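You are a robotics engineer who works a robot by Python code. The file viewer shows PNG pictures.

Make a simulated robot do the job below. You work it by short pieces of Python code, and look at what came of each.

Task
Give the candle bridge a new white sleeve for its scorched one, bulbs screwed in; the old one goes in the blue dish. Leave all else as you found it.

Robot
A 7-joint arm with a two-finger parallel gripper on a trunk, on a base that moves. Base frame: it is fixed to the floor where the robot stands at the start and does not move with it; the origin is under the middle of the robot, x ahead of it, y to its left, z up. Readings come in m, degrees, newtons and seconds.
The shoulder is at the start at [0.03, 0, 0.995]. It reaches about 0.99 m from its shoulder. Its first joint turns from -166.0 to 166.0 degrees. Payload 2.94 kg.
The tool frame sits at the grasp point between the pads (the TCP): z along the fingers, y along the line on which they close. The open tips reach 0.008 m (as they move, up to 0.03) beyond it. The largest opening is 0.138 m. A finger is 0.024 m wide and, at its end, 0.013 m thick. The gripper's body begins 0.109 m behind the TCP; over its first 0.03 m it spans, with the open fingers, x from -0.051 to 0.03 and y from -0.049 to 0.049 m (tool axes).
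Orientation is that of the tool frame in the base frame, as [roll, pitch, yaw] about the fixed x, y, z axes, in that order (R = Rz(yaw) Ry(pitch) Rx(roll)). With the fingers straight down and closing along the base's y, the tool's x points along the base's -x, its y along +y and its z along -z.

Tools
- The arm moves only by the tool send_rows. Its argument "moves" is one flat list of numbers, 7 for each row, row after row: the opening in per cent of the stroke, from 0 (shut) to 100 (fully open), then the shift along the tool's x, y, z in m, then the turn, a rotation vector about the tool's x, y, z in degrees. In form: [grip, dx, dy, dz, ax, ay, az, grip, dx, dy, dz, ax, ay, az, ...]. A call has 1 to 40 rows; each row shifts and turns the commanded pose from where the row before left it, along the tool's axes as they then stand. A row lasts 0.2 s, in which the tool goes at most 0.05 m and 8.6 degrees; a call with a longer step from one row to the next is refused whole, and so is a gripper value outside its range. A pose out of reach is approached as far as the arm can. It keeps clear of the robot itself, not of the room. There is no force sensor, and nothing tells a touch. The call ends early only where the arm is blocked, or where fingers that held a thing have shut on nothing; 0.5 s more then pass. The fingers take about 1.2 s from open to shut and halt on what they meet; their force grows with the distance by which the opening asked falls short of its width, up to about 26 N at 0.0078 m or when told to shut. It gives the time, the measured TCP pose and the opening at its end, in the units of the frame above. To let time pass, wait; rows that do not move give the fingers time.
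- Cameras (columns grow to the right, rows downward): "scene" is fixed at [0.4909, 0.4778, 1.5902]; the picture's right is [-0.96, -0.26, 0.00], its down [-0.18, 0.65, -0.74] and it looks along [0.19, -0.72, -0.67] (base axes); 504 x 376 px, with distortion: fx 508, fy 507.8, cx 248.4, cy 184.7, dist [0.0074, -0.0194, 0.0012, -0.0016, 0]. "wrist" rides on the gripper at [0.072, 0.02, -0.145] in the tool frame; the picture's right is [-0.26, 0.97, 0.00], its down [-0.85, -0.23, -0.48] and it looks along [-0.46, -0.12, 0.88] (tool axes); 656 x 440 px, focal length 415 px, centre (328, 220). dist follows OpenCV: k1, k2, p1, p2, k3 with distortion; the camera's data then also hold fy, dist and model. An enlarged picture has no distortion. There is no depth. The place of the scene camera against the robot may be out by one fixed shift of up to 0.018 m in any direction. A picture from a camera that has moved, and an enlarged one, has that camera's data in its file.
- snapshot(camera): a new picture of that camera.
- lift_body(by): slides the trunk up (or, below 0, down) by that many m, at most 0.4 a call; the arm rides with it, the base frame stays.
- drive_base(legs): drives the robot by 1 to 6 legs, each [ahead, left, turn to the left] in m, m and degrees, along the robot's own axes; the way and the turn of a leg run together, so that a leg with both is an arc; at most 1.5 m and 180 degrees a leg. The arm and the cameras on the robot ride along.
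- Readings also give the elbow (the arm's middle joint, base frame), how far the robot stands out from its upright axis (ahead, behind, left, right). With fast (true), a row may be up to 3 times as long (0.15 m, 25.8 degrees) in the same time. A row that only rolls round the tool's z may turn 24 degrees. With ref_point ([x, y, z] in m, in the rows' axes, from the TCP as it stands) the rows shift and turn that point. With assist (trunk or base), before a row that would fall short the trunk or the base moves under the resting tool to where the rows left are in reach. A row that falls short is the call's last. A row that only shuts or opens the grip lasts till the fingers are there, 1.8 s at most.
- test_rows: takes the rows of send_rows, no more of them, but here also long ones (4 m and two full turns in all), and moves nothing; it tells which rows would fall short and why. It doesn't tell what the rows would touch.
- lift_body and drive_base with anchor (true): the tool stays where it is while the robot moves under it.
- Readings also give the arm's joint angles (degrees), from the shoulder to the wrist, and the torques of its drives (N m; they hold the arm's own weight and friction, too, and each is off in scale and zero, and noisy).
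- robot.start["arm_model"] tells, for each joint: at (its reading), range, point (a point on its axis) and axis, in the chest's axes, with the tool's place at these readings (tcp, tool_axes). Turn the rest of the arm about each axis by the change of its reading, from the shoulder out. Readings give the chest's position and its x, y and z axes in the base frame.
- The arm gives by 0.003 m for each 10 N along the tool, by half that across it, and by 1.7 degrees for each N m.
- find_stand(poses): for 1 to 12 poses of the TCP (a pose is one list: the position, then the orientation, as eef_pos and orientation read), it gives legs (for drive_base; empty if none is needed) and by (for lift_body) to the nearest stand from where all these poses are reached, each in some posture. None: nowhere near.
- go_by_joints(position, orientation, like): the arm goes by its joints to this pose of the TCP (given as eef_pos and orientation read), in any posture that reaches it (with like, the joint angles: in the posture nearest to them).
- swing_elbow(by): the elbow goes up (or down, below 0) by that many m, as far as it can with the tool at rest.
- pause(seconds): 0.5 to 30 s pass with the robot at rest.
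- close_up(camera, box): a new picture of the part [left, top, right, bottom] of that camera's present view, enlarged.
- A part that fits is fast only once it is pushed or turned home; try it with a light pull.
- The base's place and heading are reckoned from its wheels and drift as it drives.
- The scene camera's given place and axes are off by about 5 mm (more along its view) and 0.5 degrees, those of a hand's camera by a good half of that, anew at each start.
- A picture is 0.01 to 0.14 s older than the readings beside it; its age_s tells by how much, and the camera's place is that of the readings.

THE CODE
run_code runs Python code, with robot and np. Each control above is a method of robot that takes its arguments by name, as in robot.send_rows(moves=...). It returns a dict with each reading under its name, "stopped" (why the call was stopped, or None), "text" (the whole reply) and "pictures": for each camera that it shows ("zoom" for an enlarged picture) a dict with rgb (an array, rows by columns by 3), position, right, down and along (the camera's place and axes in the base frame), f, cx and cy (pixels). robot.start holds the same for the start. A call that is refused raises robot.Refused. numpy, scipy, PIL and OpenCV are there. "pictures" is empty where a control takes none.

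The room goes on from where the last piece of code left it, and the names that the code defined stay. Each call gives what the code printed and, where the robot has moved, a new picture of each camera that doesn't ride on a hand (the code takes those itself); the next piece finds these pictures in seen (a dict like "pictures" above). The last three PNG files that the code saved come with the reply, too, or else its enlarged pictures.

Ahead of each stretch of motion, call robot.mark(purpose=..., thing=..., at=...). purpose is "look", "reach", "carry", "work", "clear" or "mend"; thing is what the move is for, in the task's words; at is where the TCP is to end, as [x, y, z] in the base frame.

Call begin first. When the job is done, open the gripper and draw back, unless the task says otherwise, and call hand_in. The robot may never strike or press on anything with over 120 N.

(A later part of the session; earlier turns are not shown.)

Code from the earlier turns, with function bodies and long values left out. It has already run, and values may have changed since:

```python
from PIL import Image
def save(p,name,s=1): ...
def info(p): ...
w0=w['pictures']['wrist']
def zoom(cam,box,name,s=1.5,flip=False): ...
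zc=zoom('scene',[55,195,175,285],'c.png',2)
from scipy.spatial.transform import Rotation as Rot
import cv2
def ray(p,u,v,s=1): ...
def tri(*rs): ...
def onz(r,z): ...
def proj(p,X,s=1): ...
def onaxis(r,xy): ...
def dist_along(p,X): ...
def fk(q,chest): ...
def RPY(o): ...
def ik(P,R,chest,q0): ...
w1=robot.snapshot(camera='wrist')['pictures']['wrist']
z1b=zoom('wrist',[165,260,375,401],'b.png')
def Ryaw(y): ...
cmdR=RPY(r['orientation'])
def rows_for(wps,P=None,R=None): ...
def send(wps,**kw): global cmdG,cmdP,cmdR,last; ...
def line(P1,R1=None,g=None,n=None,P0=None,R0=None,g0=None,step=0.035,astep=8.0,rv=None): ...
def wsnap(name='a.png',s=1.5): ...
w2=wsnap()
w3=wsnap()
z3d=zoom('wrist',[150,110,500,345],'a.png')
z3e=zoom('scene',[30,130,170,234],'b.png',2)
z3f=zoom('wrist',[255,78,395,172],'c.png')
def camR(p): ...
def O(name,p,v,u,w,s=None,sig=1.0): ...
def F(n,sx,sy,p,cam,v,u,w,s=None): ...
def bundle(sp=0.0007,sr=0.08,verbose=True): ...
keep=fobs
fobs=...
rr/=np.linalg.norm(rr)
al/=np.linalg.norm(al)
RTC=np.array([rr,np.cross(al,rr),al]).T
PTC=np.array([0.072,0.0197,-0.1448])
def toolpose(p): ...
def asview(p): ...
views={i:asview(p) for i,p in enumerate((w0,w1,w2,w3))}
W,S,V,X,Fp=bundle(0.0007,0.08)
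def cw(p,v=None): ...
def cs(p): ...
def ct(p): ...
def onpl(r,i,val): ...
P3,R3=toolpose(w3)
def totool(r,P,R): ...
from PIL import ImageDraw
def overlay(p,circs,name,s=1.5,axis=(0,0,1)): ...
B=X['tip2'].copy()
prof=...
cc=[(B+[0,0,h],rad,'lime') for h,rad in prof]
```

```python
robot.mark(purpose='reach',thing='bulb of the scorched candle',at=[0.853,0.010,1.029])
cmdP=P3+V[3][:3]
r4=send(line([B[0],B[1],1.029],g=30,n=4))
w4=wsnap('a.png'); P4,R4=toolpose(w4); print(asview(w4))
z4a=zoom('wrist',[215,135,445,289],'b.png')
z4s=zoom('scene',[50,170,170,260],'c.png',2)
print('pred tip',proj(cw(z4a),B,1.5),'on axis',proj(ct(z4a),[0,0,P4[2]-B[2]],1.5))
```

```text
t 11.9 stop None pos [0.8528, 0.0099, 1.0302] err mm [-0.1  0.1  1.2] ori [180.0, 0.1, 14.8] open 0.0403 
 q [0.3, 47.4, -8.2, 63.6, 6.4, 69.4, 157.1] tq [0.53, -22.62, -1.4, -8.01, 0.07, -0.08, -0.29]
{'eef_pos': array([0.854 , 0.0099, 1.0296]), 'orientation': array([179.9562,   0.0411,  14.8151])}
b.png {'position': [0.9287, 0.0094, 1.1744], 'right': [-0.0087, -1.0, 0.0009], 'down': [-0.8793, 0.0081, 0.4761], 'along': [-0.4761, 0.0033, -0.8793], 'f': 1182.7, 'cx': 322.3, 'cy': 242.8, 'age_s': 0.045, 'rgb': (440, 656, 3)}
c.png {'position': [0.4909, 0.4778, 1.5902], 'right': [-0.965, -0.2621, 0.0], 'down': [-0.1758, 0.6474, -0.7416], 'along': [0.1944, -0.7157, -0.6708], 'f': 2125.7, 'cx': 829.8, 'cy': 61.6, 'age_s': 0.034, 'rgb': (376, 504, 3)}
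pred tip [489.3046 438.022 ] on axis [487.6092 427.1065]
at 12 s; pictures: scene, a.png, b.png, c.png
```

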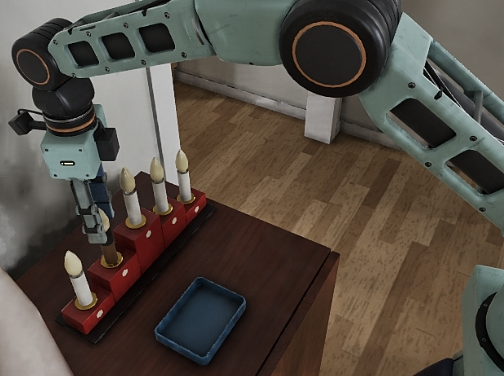

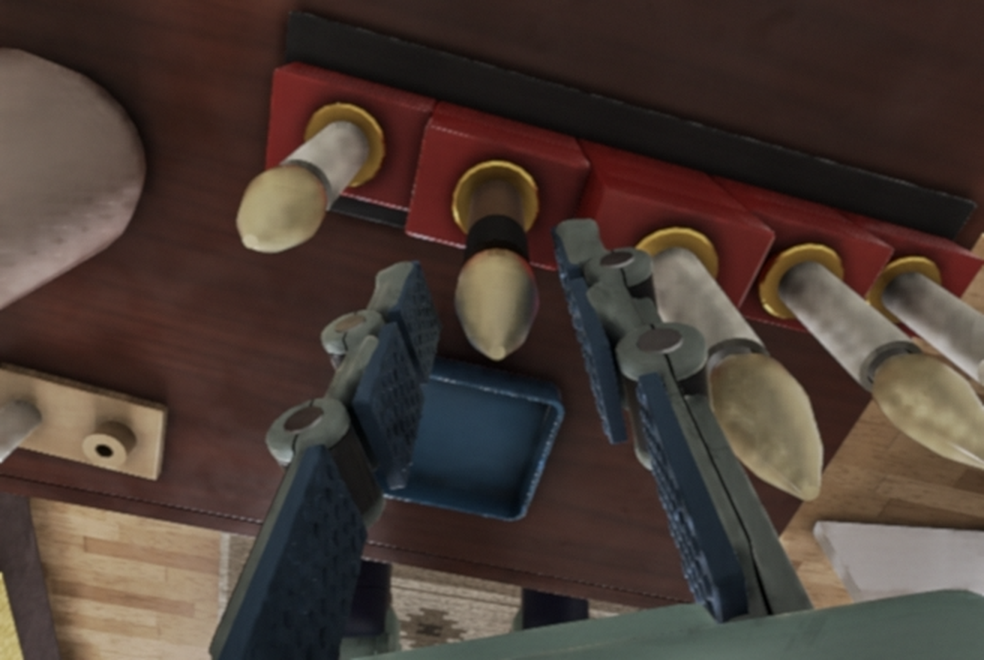

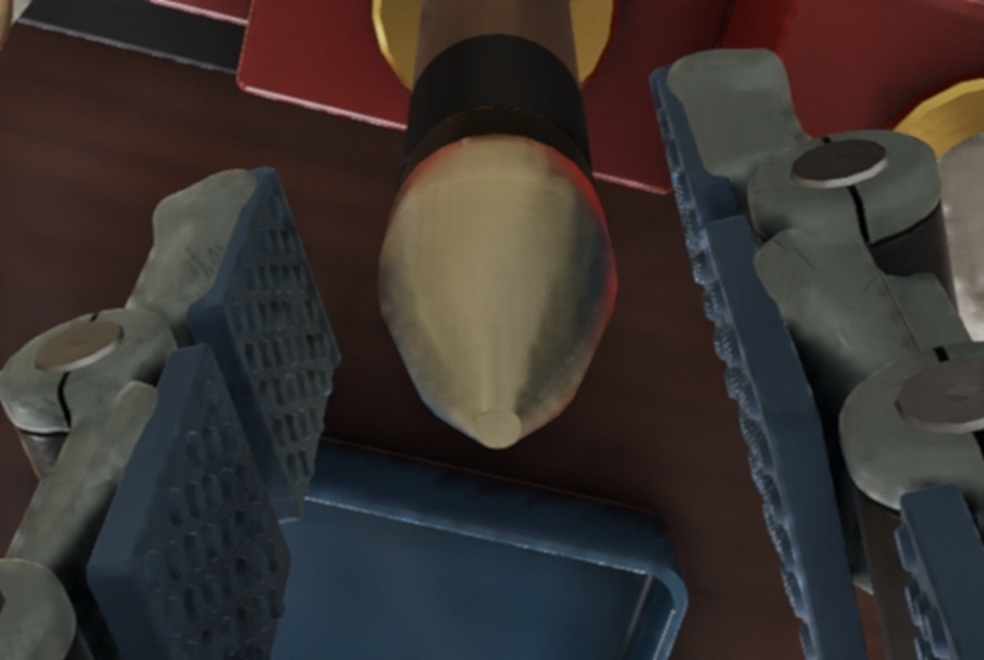

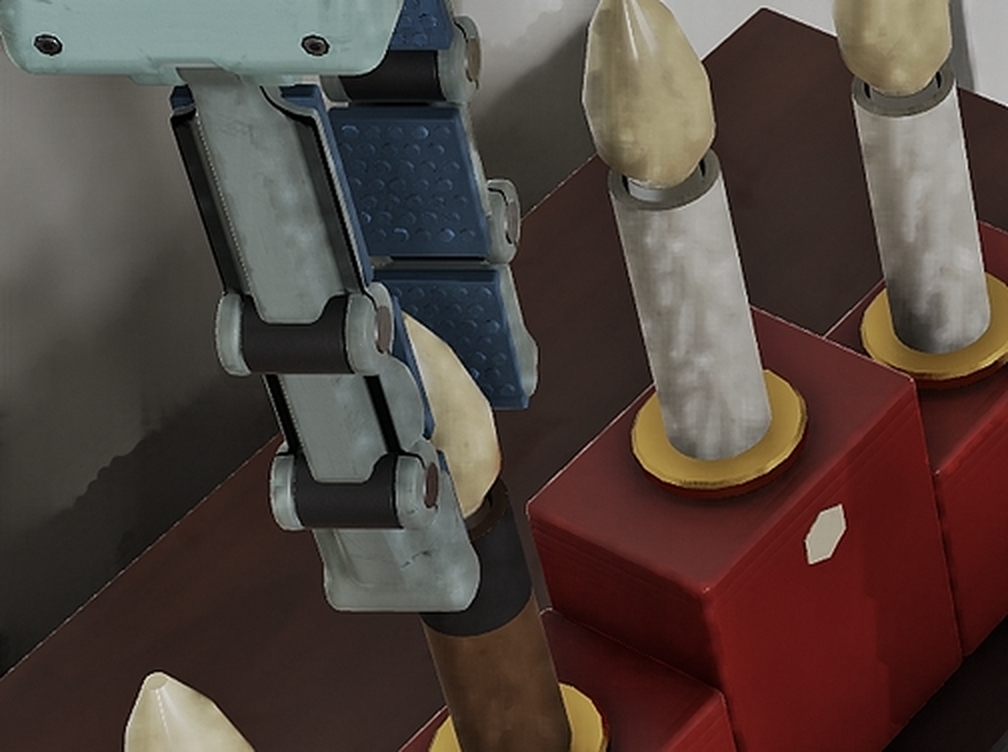

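```python
def pct(w): return w/0.138*100
def roll(deg,n,dz=0,g=None,P0=None,R0=None):
    P0=cmdP if P0 is None else P0
    return line(P0+[0,0,dz],n=n,rv=np.array([0,0,np.radians(deg)]),P0=P0,R0=R0,g=g,g0=g)
Pg=cmdP+[0,-0.0008,0]; G=pct(0.0195)
r=send([(24,Pg,cmdR),(G,Pg,cmdR)])
z5a=zoom('wrist',[215,135,445,289],'a.png')
robot.mark(purpose='work',thing='bulb of the scorched candle (unscrew)',at=[0.853,0.009,1.03])
r=send(roll(-24,2))
z6a=zoom('wrist',[215,135,445,289],'b.png')
z6s=zoom('scene',[50,170,170,260],'c.png',2)
```

```text
t 13.0 stop None pos [0.8522, 0.0092, 1.0307] err mm [-0.7  0.2  1.7] ori [179.9, 0.1, 14.8] open 0.0229 
 q [0.3, 47.5, -8.3, 63.5, 6.4, 69.4, 157.1] tq [0.08, -22.29, -1.22, -8.08, 0.28, 0.0, -0.26]
a.png {'position': [0.9285, 0.0093, 1.1742], 'right': [-0.0096, -1.0, 0.0021], 'down': [-0.8794, 0.0094, 0.476], 'along': [-0.476, 0.0027, -0.8794], 'f': 1182.7, 'cx': 322.3, 'cy': 242.8, 'age_s': 0.026, 'rgb': (440, 656, 3)}
t 13.8 stop None pos [0.8521, 0.0094, 1.0308] err mm [-0.8  0.4  1.8] ori [179.9, 0.1, 38.8] open 0.0229 
 q [2.7, 47.3, -3.8, 63.5, 2.9, 69.3, 134.9] tq [-0.18, -23.17, -0.31, -7.44, 0.19, -0.16, -0.27]
b.png {'position': [0.9221, 0.0392, 1.1741], 'right': [0.4016, -0.9158, 0.0034], 'down': [-0.8055, -0.3515, 0.4772], 'along': [-0.4358, -0.1944, -0.8788], 'f': 1182.7, 'cx': 322.3, 'cy': 242.8, 'age_s': 0.041, 'rgb': (440, 656, 3)}
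c.png {'position': [0.4909, 0.4778, 1.5902], 'right': [-0.965, -0.2621, 0.0], 'down': [-0.1758, 0.6474, -0.7416], 'along': [0.1944, -0.7157, -0.6708], 'f': 2125.7, 'cx': 829.8, 'cy': 61.6, 'age_s': 0.029, 'rgb': (376, 504, 3)}
at 14 s; pictures: scene, a.png, b.png, c.png
```

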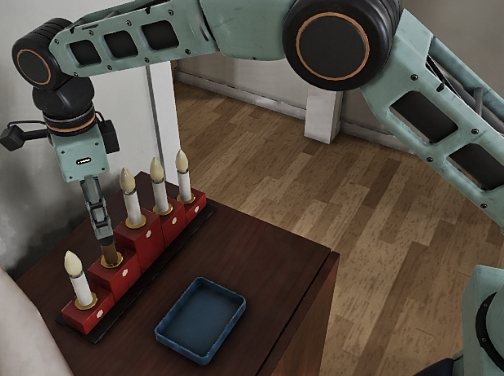

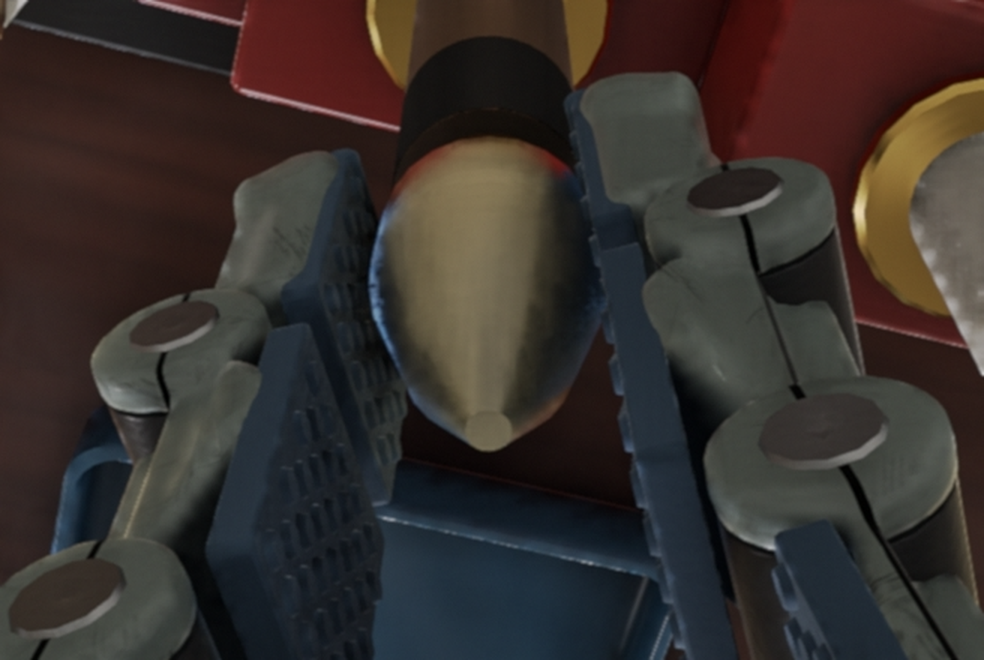

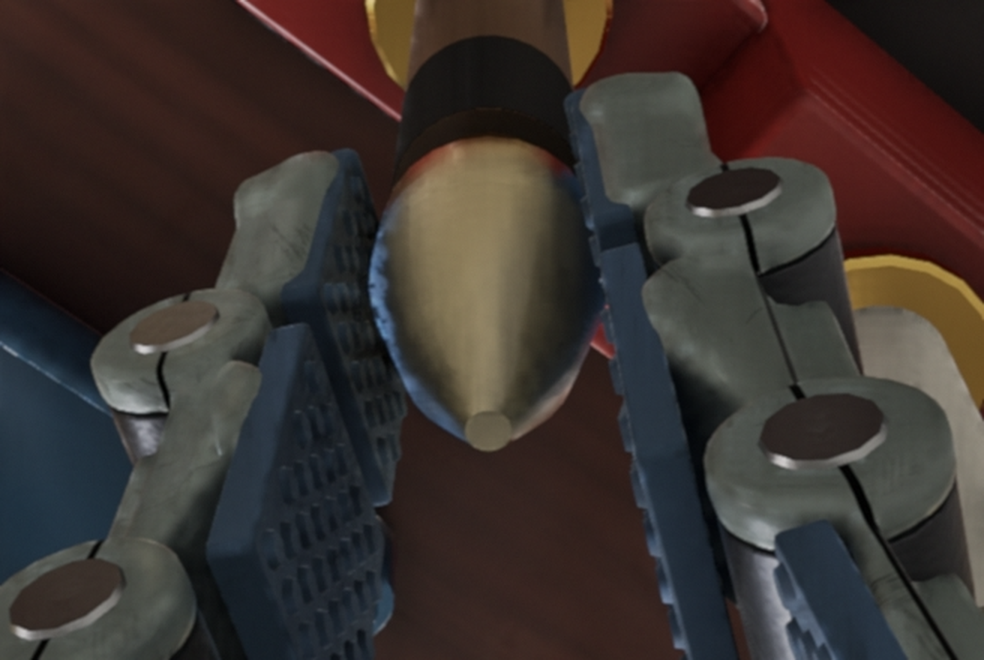

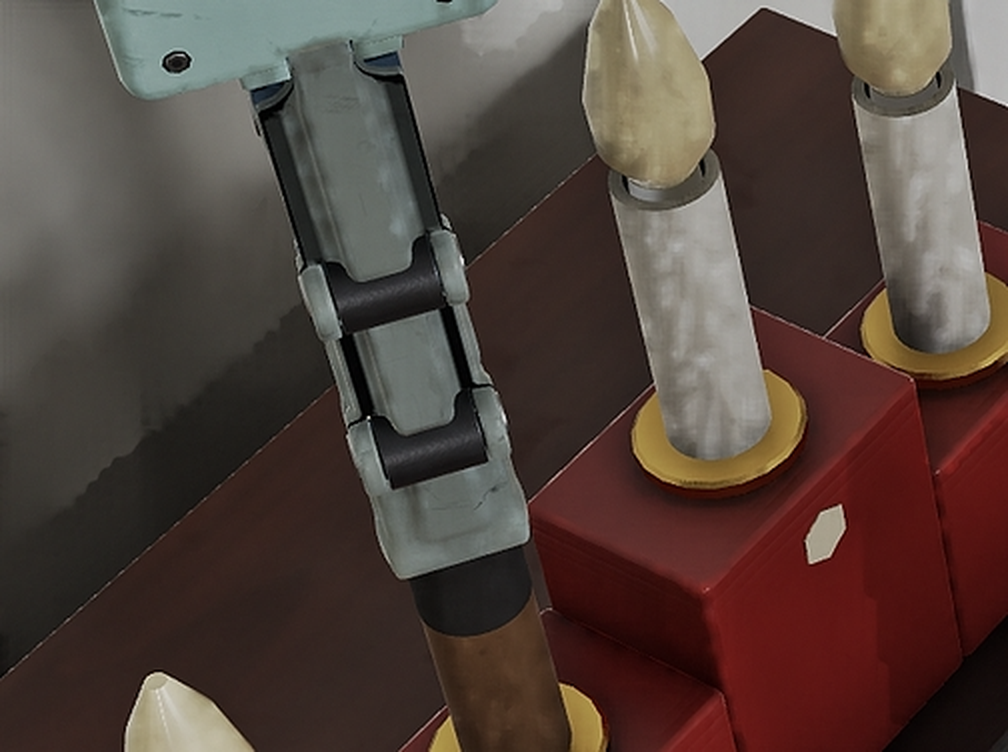

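```python
r=send(roll(-156,10,dz=0.0009),fast=True); print(r['text'])
z7a=zoom('wrist',[215,135,445,289],'a.png')
z7s=zoom('scene',[50,170,170,260],'b.png',2)
z7t=zoom('scene',[70,205,150,265],'c.png',2)
print(asview(z5a),asview(z6a),asview(z7a))
```

```text
t 16.3 stop None pos [0.8514, 0.0092, 1.0311] err mm [-1.5  0.2  1.2] ori [-180.0, 0.1, -164.9] open 0.0229 
 q [18.9, 49.5, 27.2, 64.0, -21.5, 71.0, -8.3] tq [0.61, -22.87, 2.29, -7.08, 0.02, -0.13, -0.26]
time_s: 16.3
eef_pos: [0.8514, 0.0092, 1.0311]
orientation: [-180.0, 0.1, -164.9]
opening: 0.0229
joint angles: [18.9, 49.5, 27.2, 64.0, -21.5, 71.0, -8.3]
joint torques: [0.61, -22.87, 2.29, -7.08, 0.02, -0.13, -0.26]
elbow: [0.5099, -0.0189, 1.3845]
joints allow a turn about the tool's z of: [200.0, -180.0]
trunk travel left (down, up): [-0.395, 0.059]
robot x, y, heading: [0.1976, 0.0564, 0.2]
stands out: [0.707, 0.283, 0.283, 0.283]
chest position: [0.1981, 0.0614, 1.1753]
chest axes: [[1.0, -0.0001, 0.0], [0.0001, 1.0, 0.0], [0.0, 0.0, 1.0]]
a.png {'position': [0.778, 0.0087, 1.1749], 'right': [0.0015, 1.0, 0.0014], 'down': [0.8775, -0.002, 0.4796], 'along': [0.4796, 0.0006, -0.8775], 'f': 1182.7, 'cx': 322.3, 'cy': 242.8, 'age_s': 0.034, 'rgb': (440, 656, 3)}
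b.png {'position': [0.4909, 0.4778, 1.5902], 'right': [-0.965, -0.2621, 0.0], 'down': [-0.1758, 0.6474, -0.7416], 'along': [0.1944, -0.7157, -0.6708], 'f': 2125.7, 'cx': 829.8, 'cy': 61.6, 'age_s': 0.023, 'rgb': (376, 504, 3)}
c.png {'position': [0.4909, 0.4778, 1.5902], 'right': [-0.965, -0.2621, 0.0], 'down': [-0.1758, 0.6474, -0.7416], 'along': [0.1944, -0.7157, -0.6708], 'f': 3188.5, 'cx': 1118.5, 'cy': -126.9, 'age_s': 0.023, 'rgb': (376, 504, 3)}
{'eef_pos': array([0.8538, 0.0097, 1.0294]), 'orientation': array([179.8892,   0.0511,  14.7647])} {'eef_pos': array([0.8537, 0.0087, 1.0294]), 'orientation': array([179.8374,   0.1443,  38.9929])} {'eef_pos': array([0.8533, 0.0088, 1.0304]), 'orientation': array([ 179.9873,    0.2665, -164.7718])}
at 16 s; pictures: scene, a.png, b.png, c.png
```

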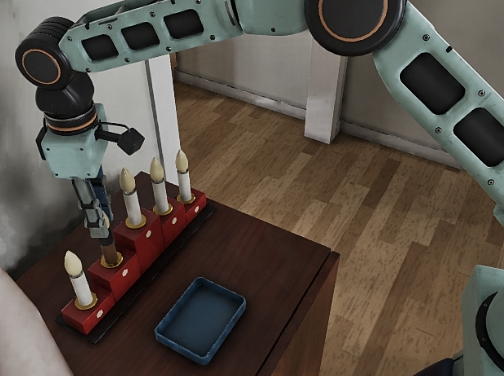

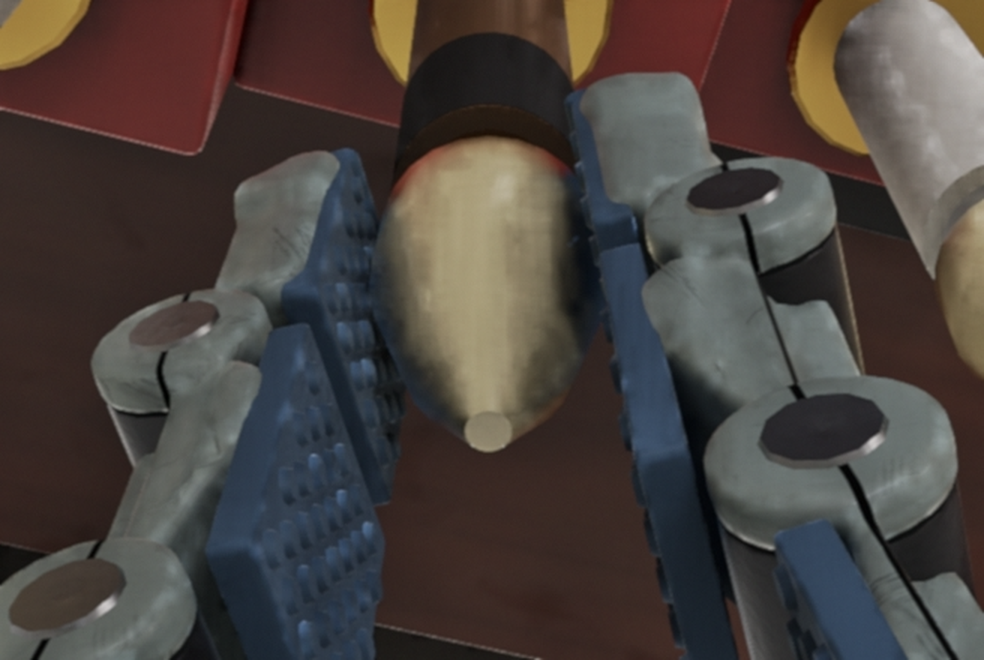

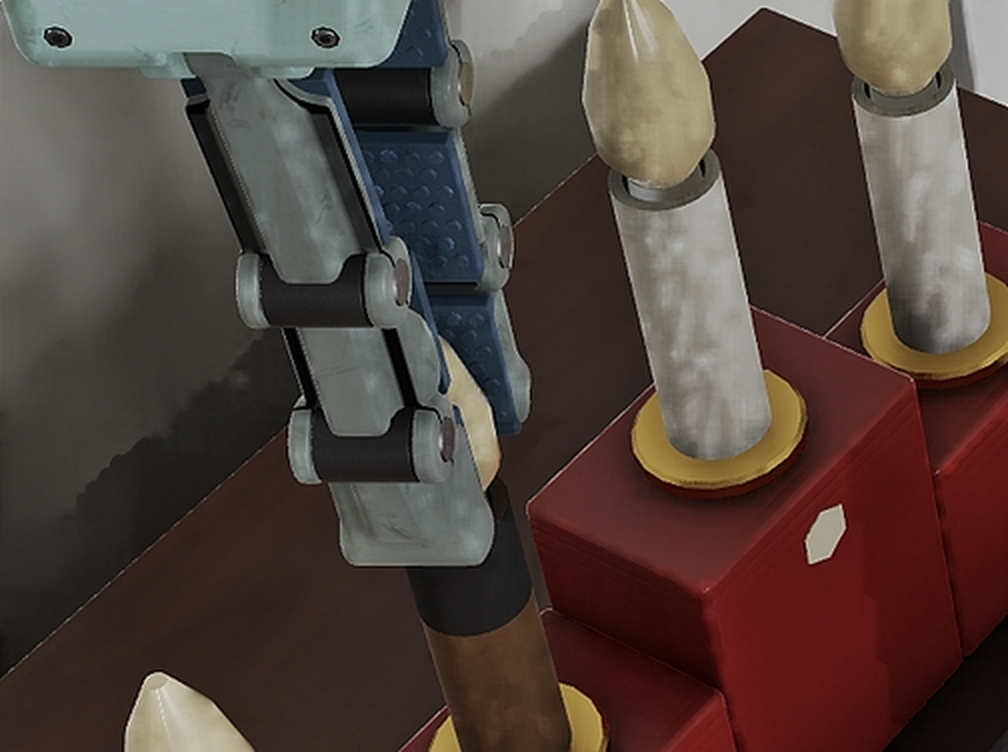

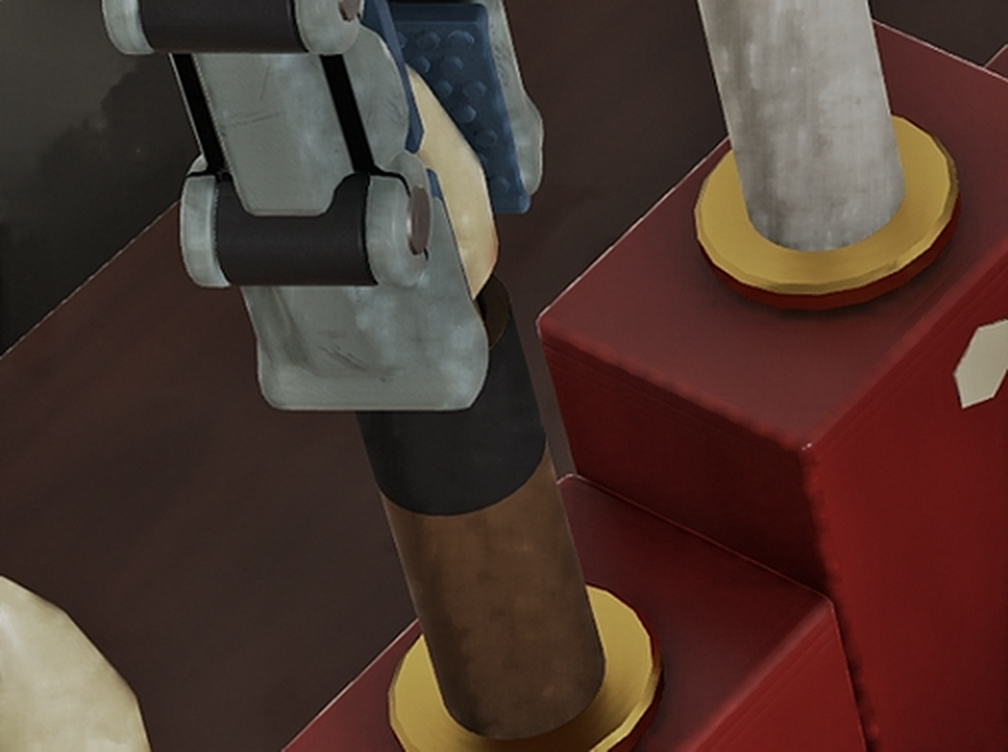

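```python
r=send(roll(-160,10,dz=0.0023),fast=True); print(r['text'])
z8a=zoom('wrist',[215,135,445,289],'a.png')
z8s=zoom('scene',[50,170,170,260],'b.png',2)
z8t=zoom('scene',[70,205,150,265],'c.png',2)
print(asview(z8a))
```

```text
t 18.6 stop None pos [0.8541, 0.009, 1.0306] err mm [ 1.2  0.  -1.6] ori [179.9, -0.1, -5.0] open 0.0229 
 q [30.7, 58.2, 55.6, 63.5, -45.7, 78.8, -156.9] tq [0.68, -23.78, 5.86, -6.86, -0.06, -0.41, -0.17]
time_s: 18.6
eef_pos: [0.8541, 0.009, 1.0306]
orientation: [179.9, -0.1, -5.0]
opening: 0.0229
joint angles: [30.7, 58.2, 55.6, 63.5, -45.7, 78.8, -156.9]
joint torques: [0.68, -23.78, 5.86, -6.86, -0.06, -0.41, -0.17]
elbow: [0.5148, -0.0779, 1.3453]
joints allow a turn about the tool's z of: [360.0, -20.0]
trunk travel left (down, up): [-0.395, 0.059]
robot x, y, heading: [0.1976, 0.0564, 0.2]
stands out: [0.75, 0.283, 0.283, 0.283]
chest position: [0.1983, 0.0614, 1.1758]
chest axes: [[1.0, -0.0001, -0.0002], [0.0001, 1.0, 0.0], [0.0002, 0.0, 1.0]]
a.png {'position': [0.925, -0.0159, 1.1762], 'right': [-0.3447, -0.9387, 0.002], 'down': [-0.8256, 0.3041, 0.4754], 'along': [-0.4469, 0.1623, -0.8798], 'f': 1182.7, 'cx': 322.3, 'cy': 242.8, 'age_s': 0.045, 'rgb': (440, 656, 3)}
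b.png {'position': [0.4909, 0.4778, 1.5902], 'right': [-0.965, -0.2621, 0.0], 'down': [-0.1758, 0.6474, -0.7416], 'along': [0.1944, -0.7157, -0.6708], 'f': 2125.7, 'cx': 829.8, 'cy': 61.6, 'age_s': 0.034, 'rgb': (376, 504, 3)}
c.png {'position': [0.4909, 0.4778, 1.5902], 'right': [-0.965, -0.2621, 0.0], 'down': [-0.1758, 0.6474, -0.7416], 'along': [0.1944, -0.7157, -0.6708], 'f': 3188.5, 'cx': 1118.5, 'cy': -126.9, 'age_s': 0.034, 'rgb': (376, 504, 3)}
{'eef_pos': array([0.8549, 0.0095, 1.0314]), 'orientation': array([179.8869,   0.0107,  -4.8493])}
at 19 s; pictures: scene, a.png, b.png, c.png
```

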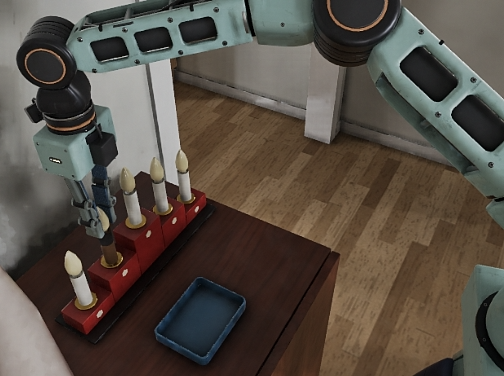

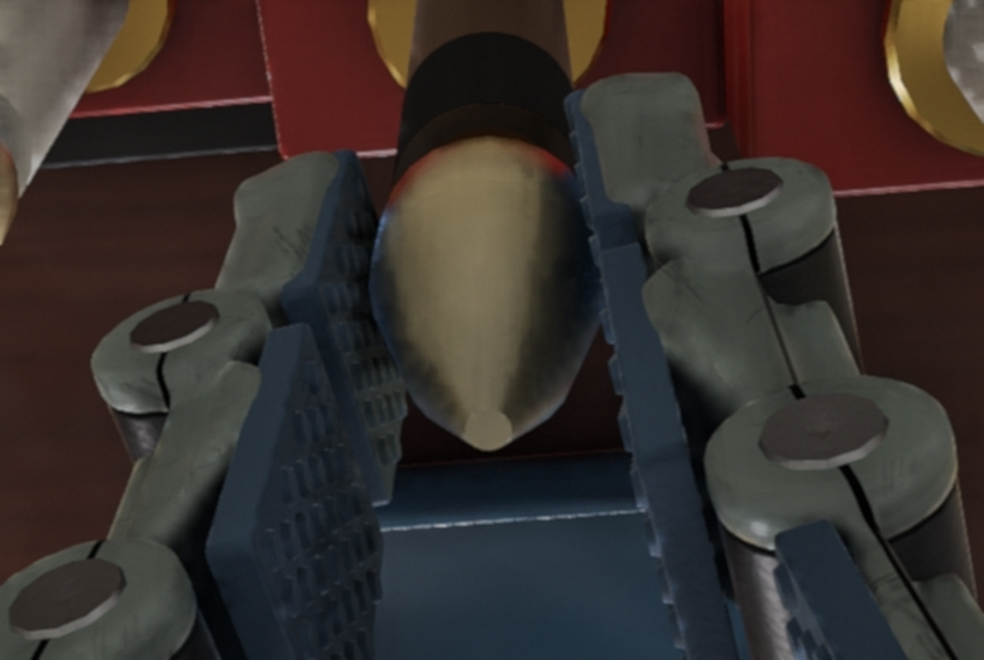

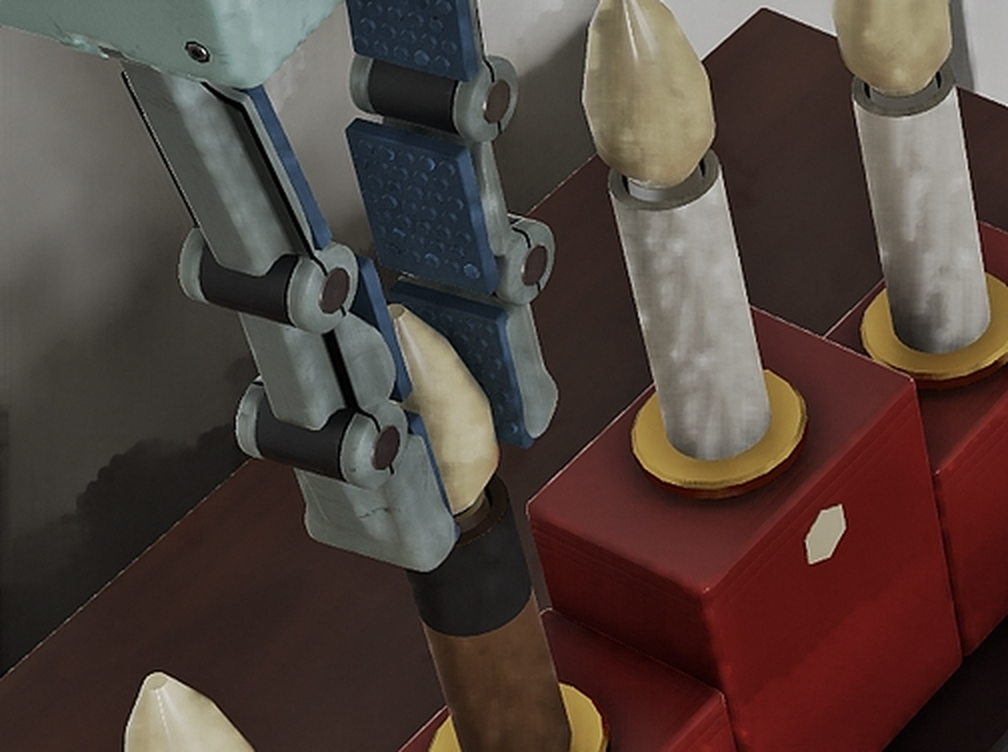

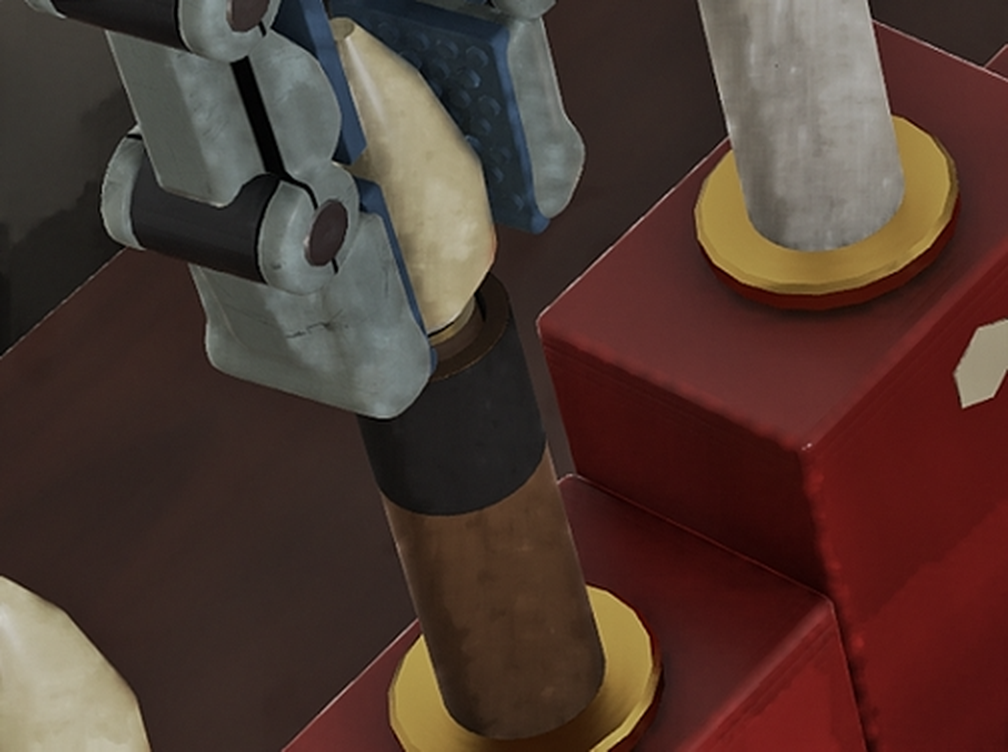

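```python
z8u=zoom('scene',[72,195,152,255],'a.png',2)
print(proj(cs(z8t),B,2),proj(cs(z8t),B+[0,0,0.001],2),proj(cs(zc),B,2))
def crop(p,box,name,k,s=1):
    im=Image.fromarray(p['rgb'].astype(np.uint8)).crop([int(b/s) for b in box]); im=im.resize((im.width*k,im.height*k),Image.BICUBIC); im.save(name); return im
def warp_to(p,q):
    k=q['f']/p['f']; M=np.array([[k,0,q['cx']-k*p['cx']+0.5*(k-1)],[0,k,q['cy']-k*p['cy']+0.5*(k-1)]])
    return cv2.warpAffine(p['rgb'].astype(np.uint8),M,q['rgb'].shape[1::-1],flags=cv2.INTER_CUBIC)
a=warp_to(zc,z8u); b=z8u['rgb'].astype(np.uint8)
im=np.hstack([a[50:290,130:270],b[50:290,130:270]]); Image.fromarray(im).resize((im.shape[1]*4,im.shape[0]*4),Image.BICUBIC).save('b.png')
for p in (z5a,z7a,z8a):
    g=p['rgb'][:100,315:335].astype(float).mean(1); d=np.diff(g[:,0]); i=np.argmin(d[:40]); print(i+(d[i-1]-d[i+1])/(2*(d[i-1]-2*d[i]+d[i+1])))
print(proj(ct(z5a),[0.0105,0.003,0.06]),proj(ct(z5a),[0.0105,0.003,0.061]))
```

```text
a.png {'position': [0.4909, 0.4778, 1.5902], 'right': [-0.965, -0.2621, 0.0], 'down': [-0.1758, 0.6474, -0.7416], 'along': [0.1944, -0.7157, -0.6708], 'f': 3184.2, 'cx': 1105.0, 'cy': -64.0, 'age_s': 0.034, 'rgb': (376, 504, 3)}
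[344.948  36.685] [343.2702  30.7667] [356.4122 108.2597]
23.31297709923664
20.951612903225808
20.517341040462426
[327.869   20.8722] [327.8798  19.1473]
at 19 s; pictures: a.png, b.png
```

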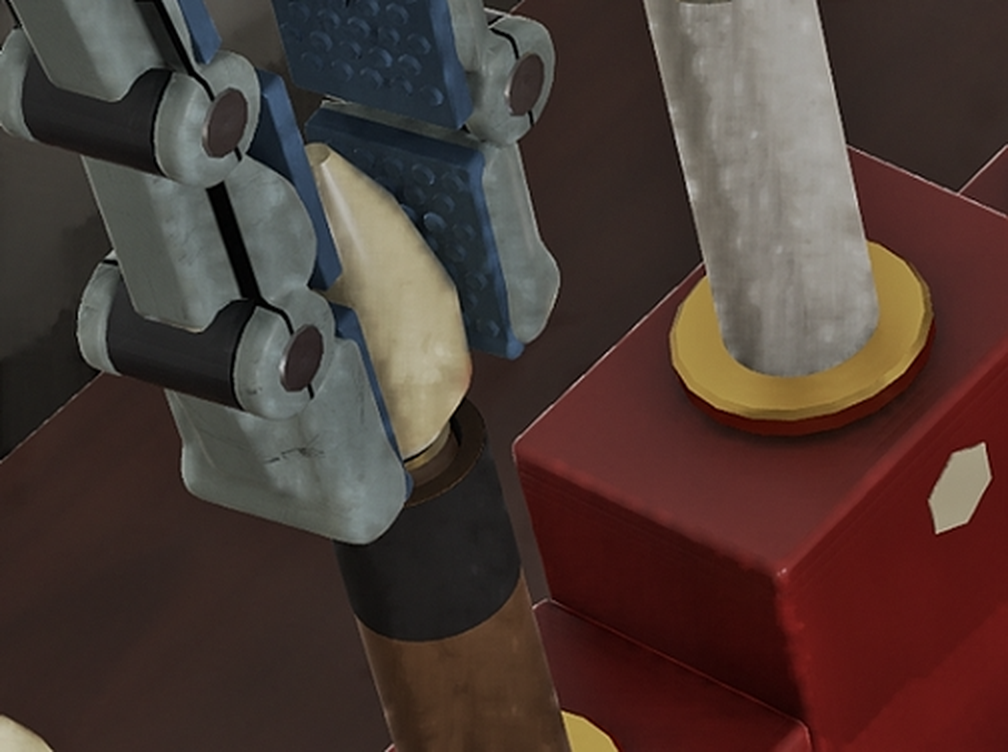

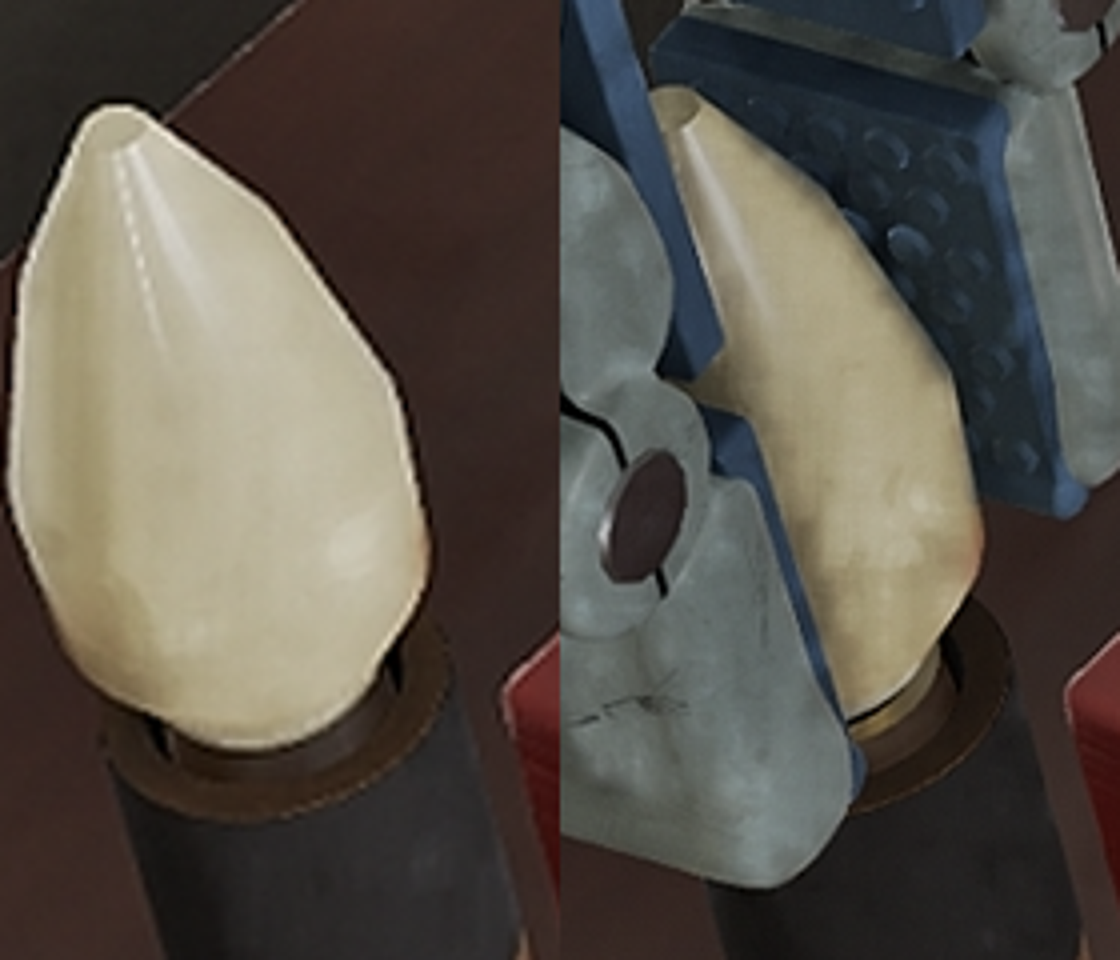

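```python
robot.mark(purpose='work',thing='bulb of the scorched candle (unscrew, second stroke)',at=[0.853,0.009,1.033])
GO=pct(0.036)
wp=[(GO,cmdP,cmdR)]+roll(340,15,dz=-0.0015,g=GO)
r=send(wp,fast=True)
z9a=zoom('wrist',[215,135,445,289],'a.png')
z9s=zoom('scene',[50,170,170,260],'b.png',2)
print(asview(z9a))
```

```text
t 22.9 stop None pos [0.854, 0.0087, 1.0304] err mm [ 1.1 -0.3 -0.3] ori [-179.9, -0.3, 14.5] open 0.0363 
 q [-0.2, 47.3, -9.7, 63.6, 7.9, 69.5, 156.3] tq [0.02, -22.42, -1.16, -7.5, 0.0, -0.11, -0.27]
a.png {'position': [0.9286, 0.0088, 1.1764], 'right': [-0.0106, -0.9999, -0.0056], 'down': [-0.8811, 0.0067, 0.4729], 'along': [-0.4728, 0.01, -0.8812], 'f': 1182.7, 'cx': 322.3, 'cy': 242.8, 'age_s': 0.034, 'rgb': (440, 656, 3)}
b.png {'position': [0.4909, 0.4778, 1.5902], 'right': [-0.965, -0.2621, 0.0], 'down': [-0.1758, 0.6474, -0.7416], 'along': [0.1944, -0.7157, -0.6708], 'f': 2125.7, 'cx': 829.8, 'cy': 61.6, 'age_s': 0.023, 'rgb': (376, 504, 3)}
{'eef_pos': array([0.8544, 0.0104, 1.0314]), 'orientation': array([-179.738 ,   -0.2627,   14.704 ])}
at 23 s; pictures: scene, a.png, b.png
```

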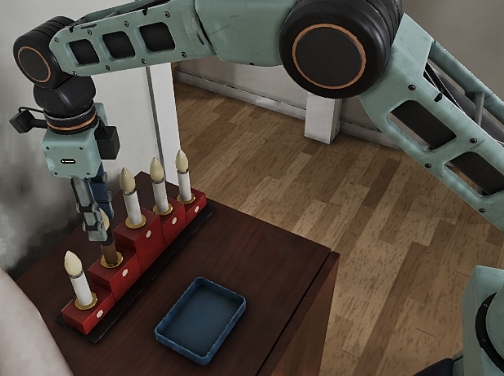

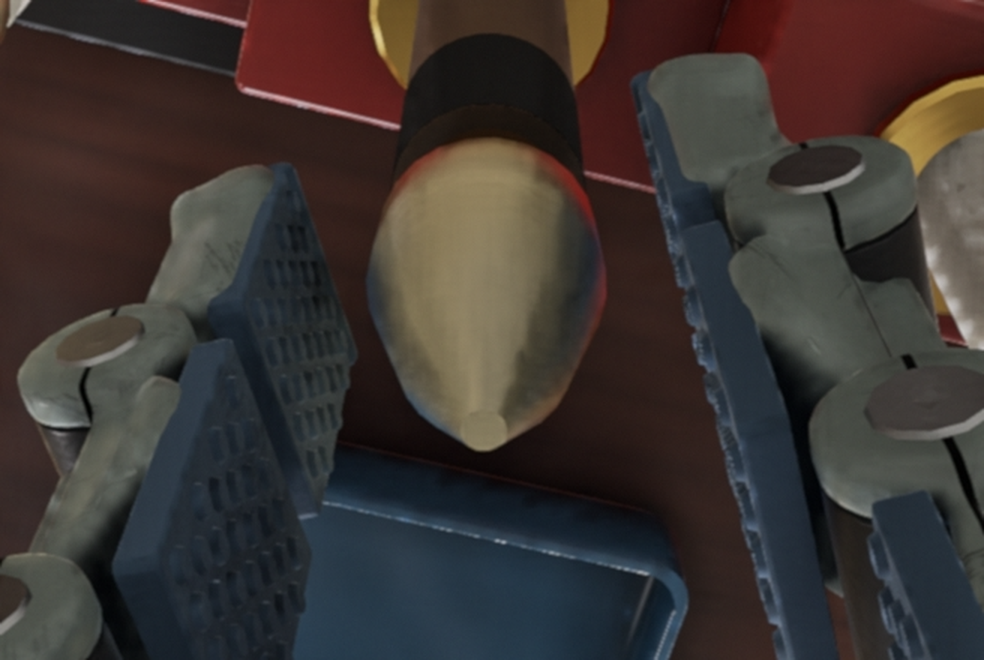

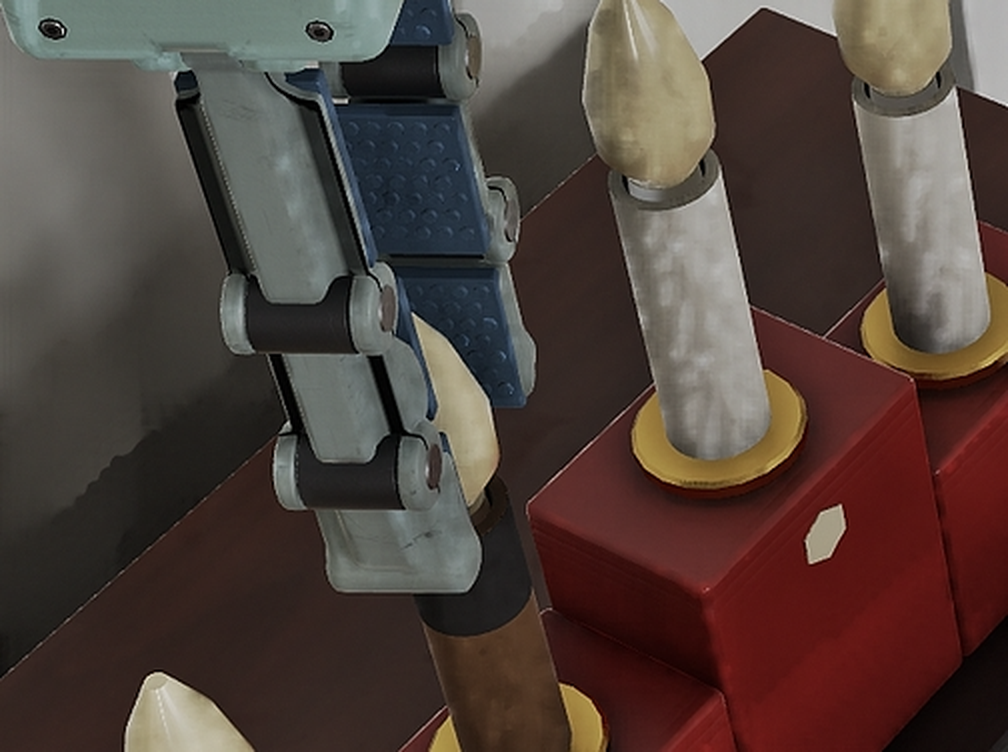

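```python
wp=[(G,cmdP,cmdR)]+roll(-200,12,dz=0.0026,g=G)
r=send(wp,fast=True)
z10a=zoom('wrist',[215,135,445,289],'a.png')
z10s=zoom('scene',[72,195,152,255],'b.png',2)
print(asview(z10a))
def band(p):
    g=p['rgb'][:100,315:335].astype(float).mean(1); d=np.diff(g[:,0]); i=np.argmin(d[:40]); return i+(d[i-1]-d[i+1])/(2*(d[i-1]-2*d[i]+d[i+1]))
print([(23.3-band(p))/1.72 for p in (z9a,z10a)])
```

```text
t 26.4 stop None pos [0.8529, 0.0083, 1.0319] err mm [-0.  -0.7 -1.4] ori [-179.8, -0.2, -145.1] open 0.0231 
 q [20.4, 50.3, 30.7, 63.3, -24.6, 72.4, -26.6] tq [0.25, -23.75, 3.42, -8.28, 0.01, -0.16, -0.24]
a.png {'position': [0.7834, -0.0152, 1.1775], 'right': [-0.3385, 0.941, -0.0036], 'down': [0.8283, 0.2997, 0.4734], 'along': [0.4464, 0.1573, -0.8809], 'f': 1182.7, 'cx': 322.3, 'cy': 242.8, 'age_s': 0.042, 'rgb': (440, 656, 3)}
b.png {'position': [0.4909, 0.4778, 1.5902], 'right': [-0.965, -0.2621, 0.0], 'down': [-0.1758, 0.6474, -0.7416], 'along': [0.1944, -0.7157, -0.6708], 'f': 3184.2, 'cx': 1105.0, 'cy': -64.0, 'age_s': 0.031, 'rgb': (376, 504, 3)}
{'eef_pos': array([0.8534, 0.0095, 1.0325]), 'orientation': array([-179.8445,   -0.2016, -144.9028])}
[np.float64(1.0380034032898469), np.float64(2.3819040697674425)]
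at 26 s; pictures: scene, a.png, b.png
```

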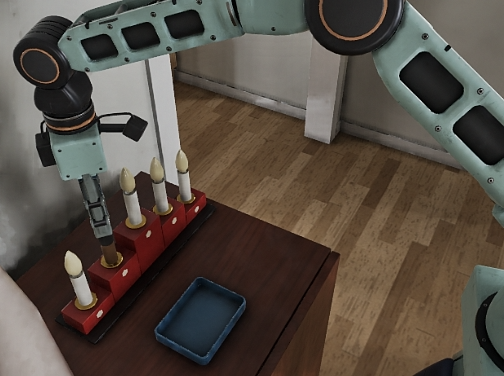

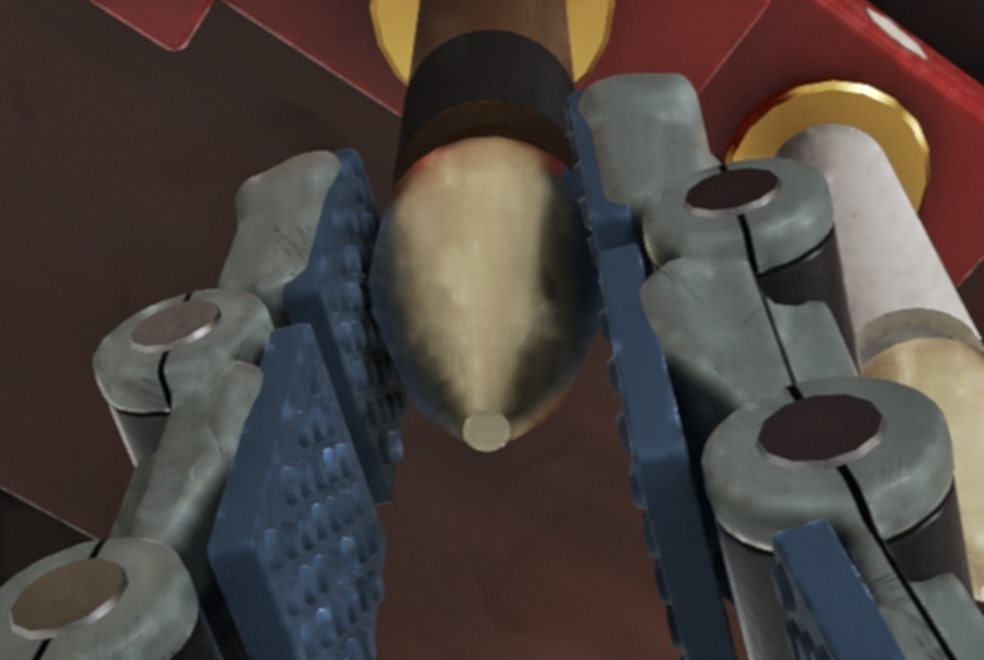

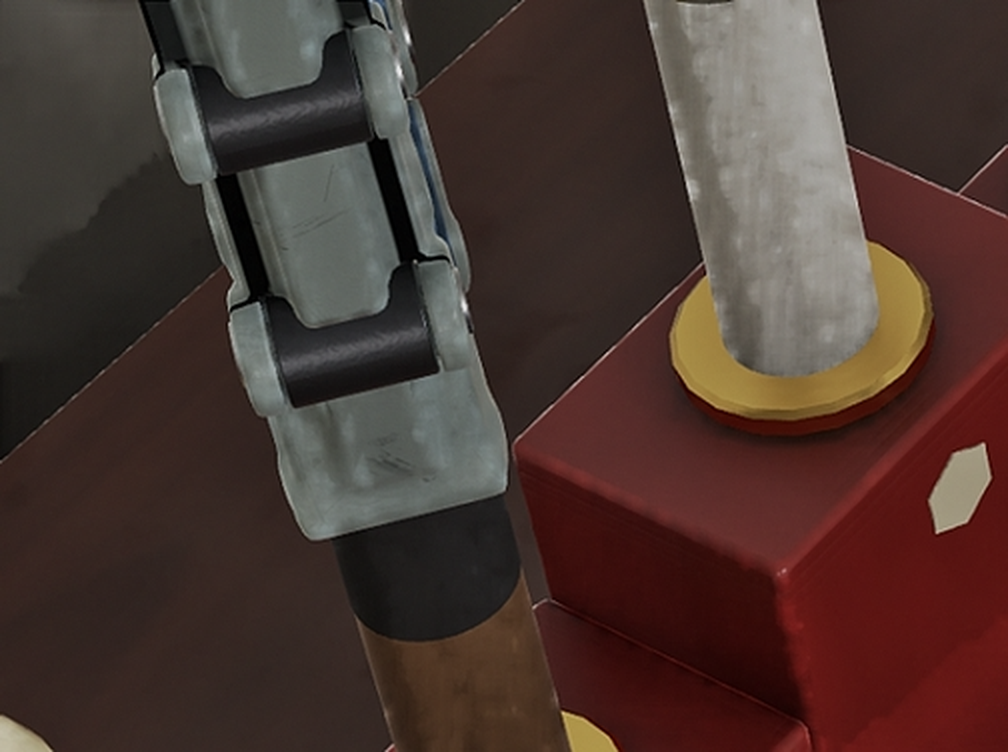

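```python
r=send(roll(-145,9,dz=0.0012),fast=True)
z11a=zoom('wrist',[215,135,445,289],'a.png')
z11s=zoom('scene',[72,195,152,255],'b.png',2)
print(asview(z11a),(23.3-band(z11a))/1.72,cmdP)
print(proj(cs(z11s),B,2),proj(cs(z11s),B+[0,0,0.0034],2))
```

```text
t 28.6 stop None pos [0.8534, 0.009, 1.0329] err mm [ 0.5  0.  -1.6] ori [180.0, -0.1, 0.3] open 0.0231 
 q [31.1, 58.4, 56.6, 63.6, -46.5, 79.0, -161.7] tq [0.75, -24.17, 5.74, -6.68, -0.21, -0.19, -0.21]
a.png {'position': [0.9258, -0.0105, 1.1775], 'right': [-0.259, -0.9658, 0.0], 'down': [-0.851, 0.2282, 0.4729], 'along': [-0.4568, 0.1225, -0.8811], 'f': 1182.7, 'cx': 322.3, 'cy': 242.8, 'age_s': 0.037, 'rgb': (440, 656, 3)}
b.png {'position': [0.4909, 0.4778, 1.5902], 'right': [-0.965, -0.2621, 0.0], 'down': [-0.1758, 0.6474, -0.7416], 'along': [0.1944, -0.7157, -0.6708], 'f': 3184.2, 'cx': 1105.0, 'cy': -64.0, 'age_s': 0.026, 'rgb': (376, 504, 3)}
{'eef_pos': array([0.8541, 0.0087, 1.0325]), 'orientation': array([179.9525,  -0.1741,   0.3019])} 3.3307755872978393 [0.8529 0.009  1.0345]
[320.4996 162.0933] [314.7908 141.9562]
at 29 s; pictures: scene, a.png, b.png
```

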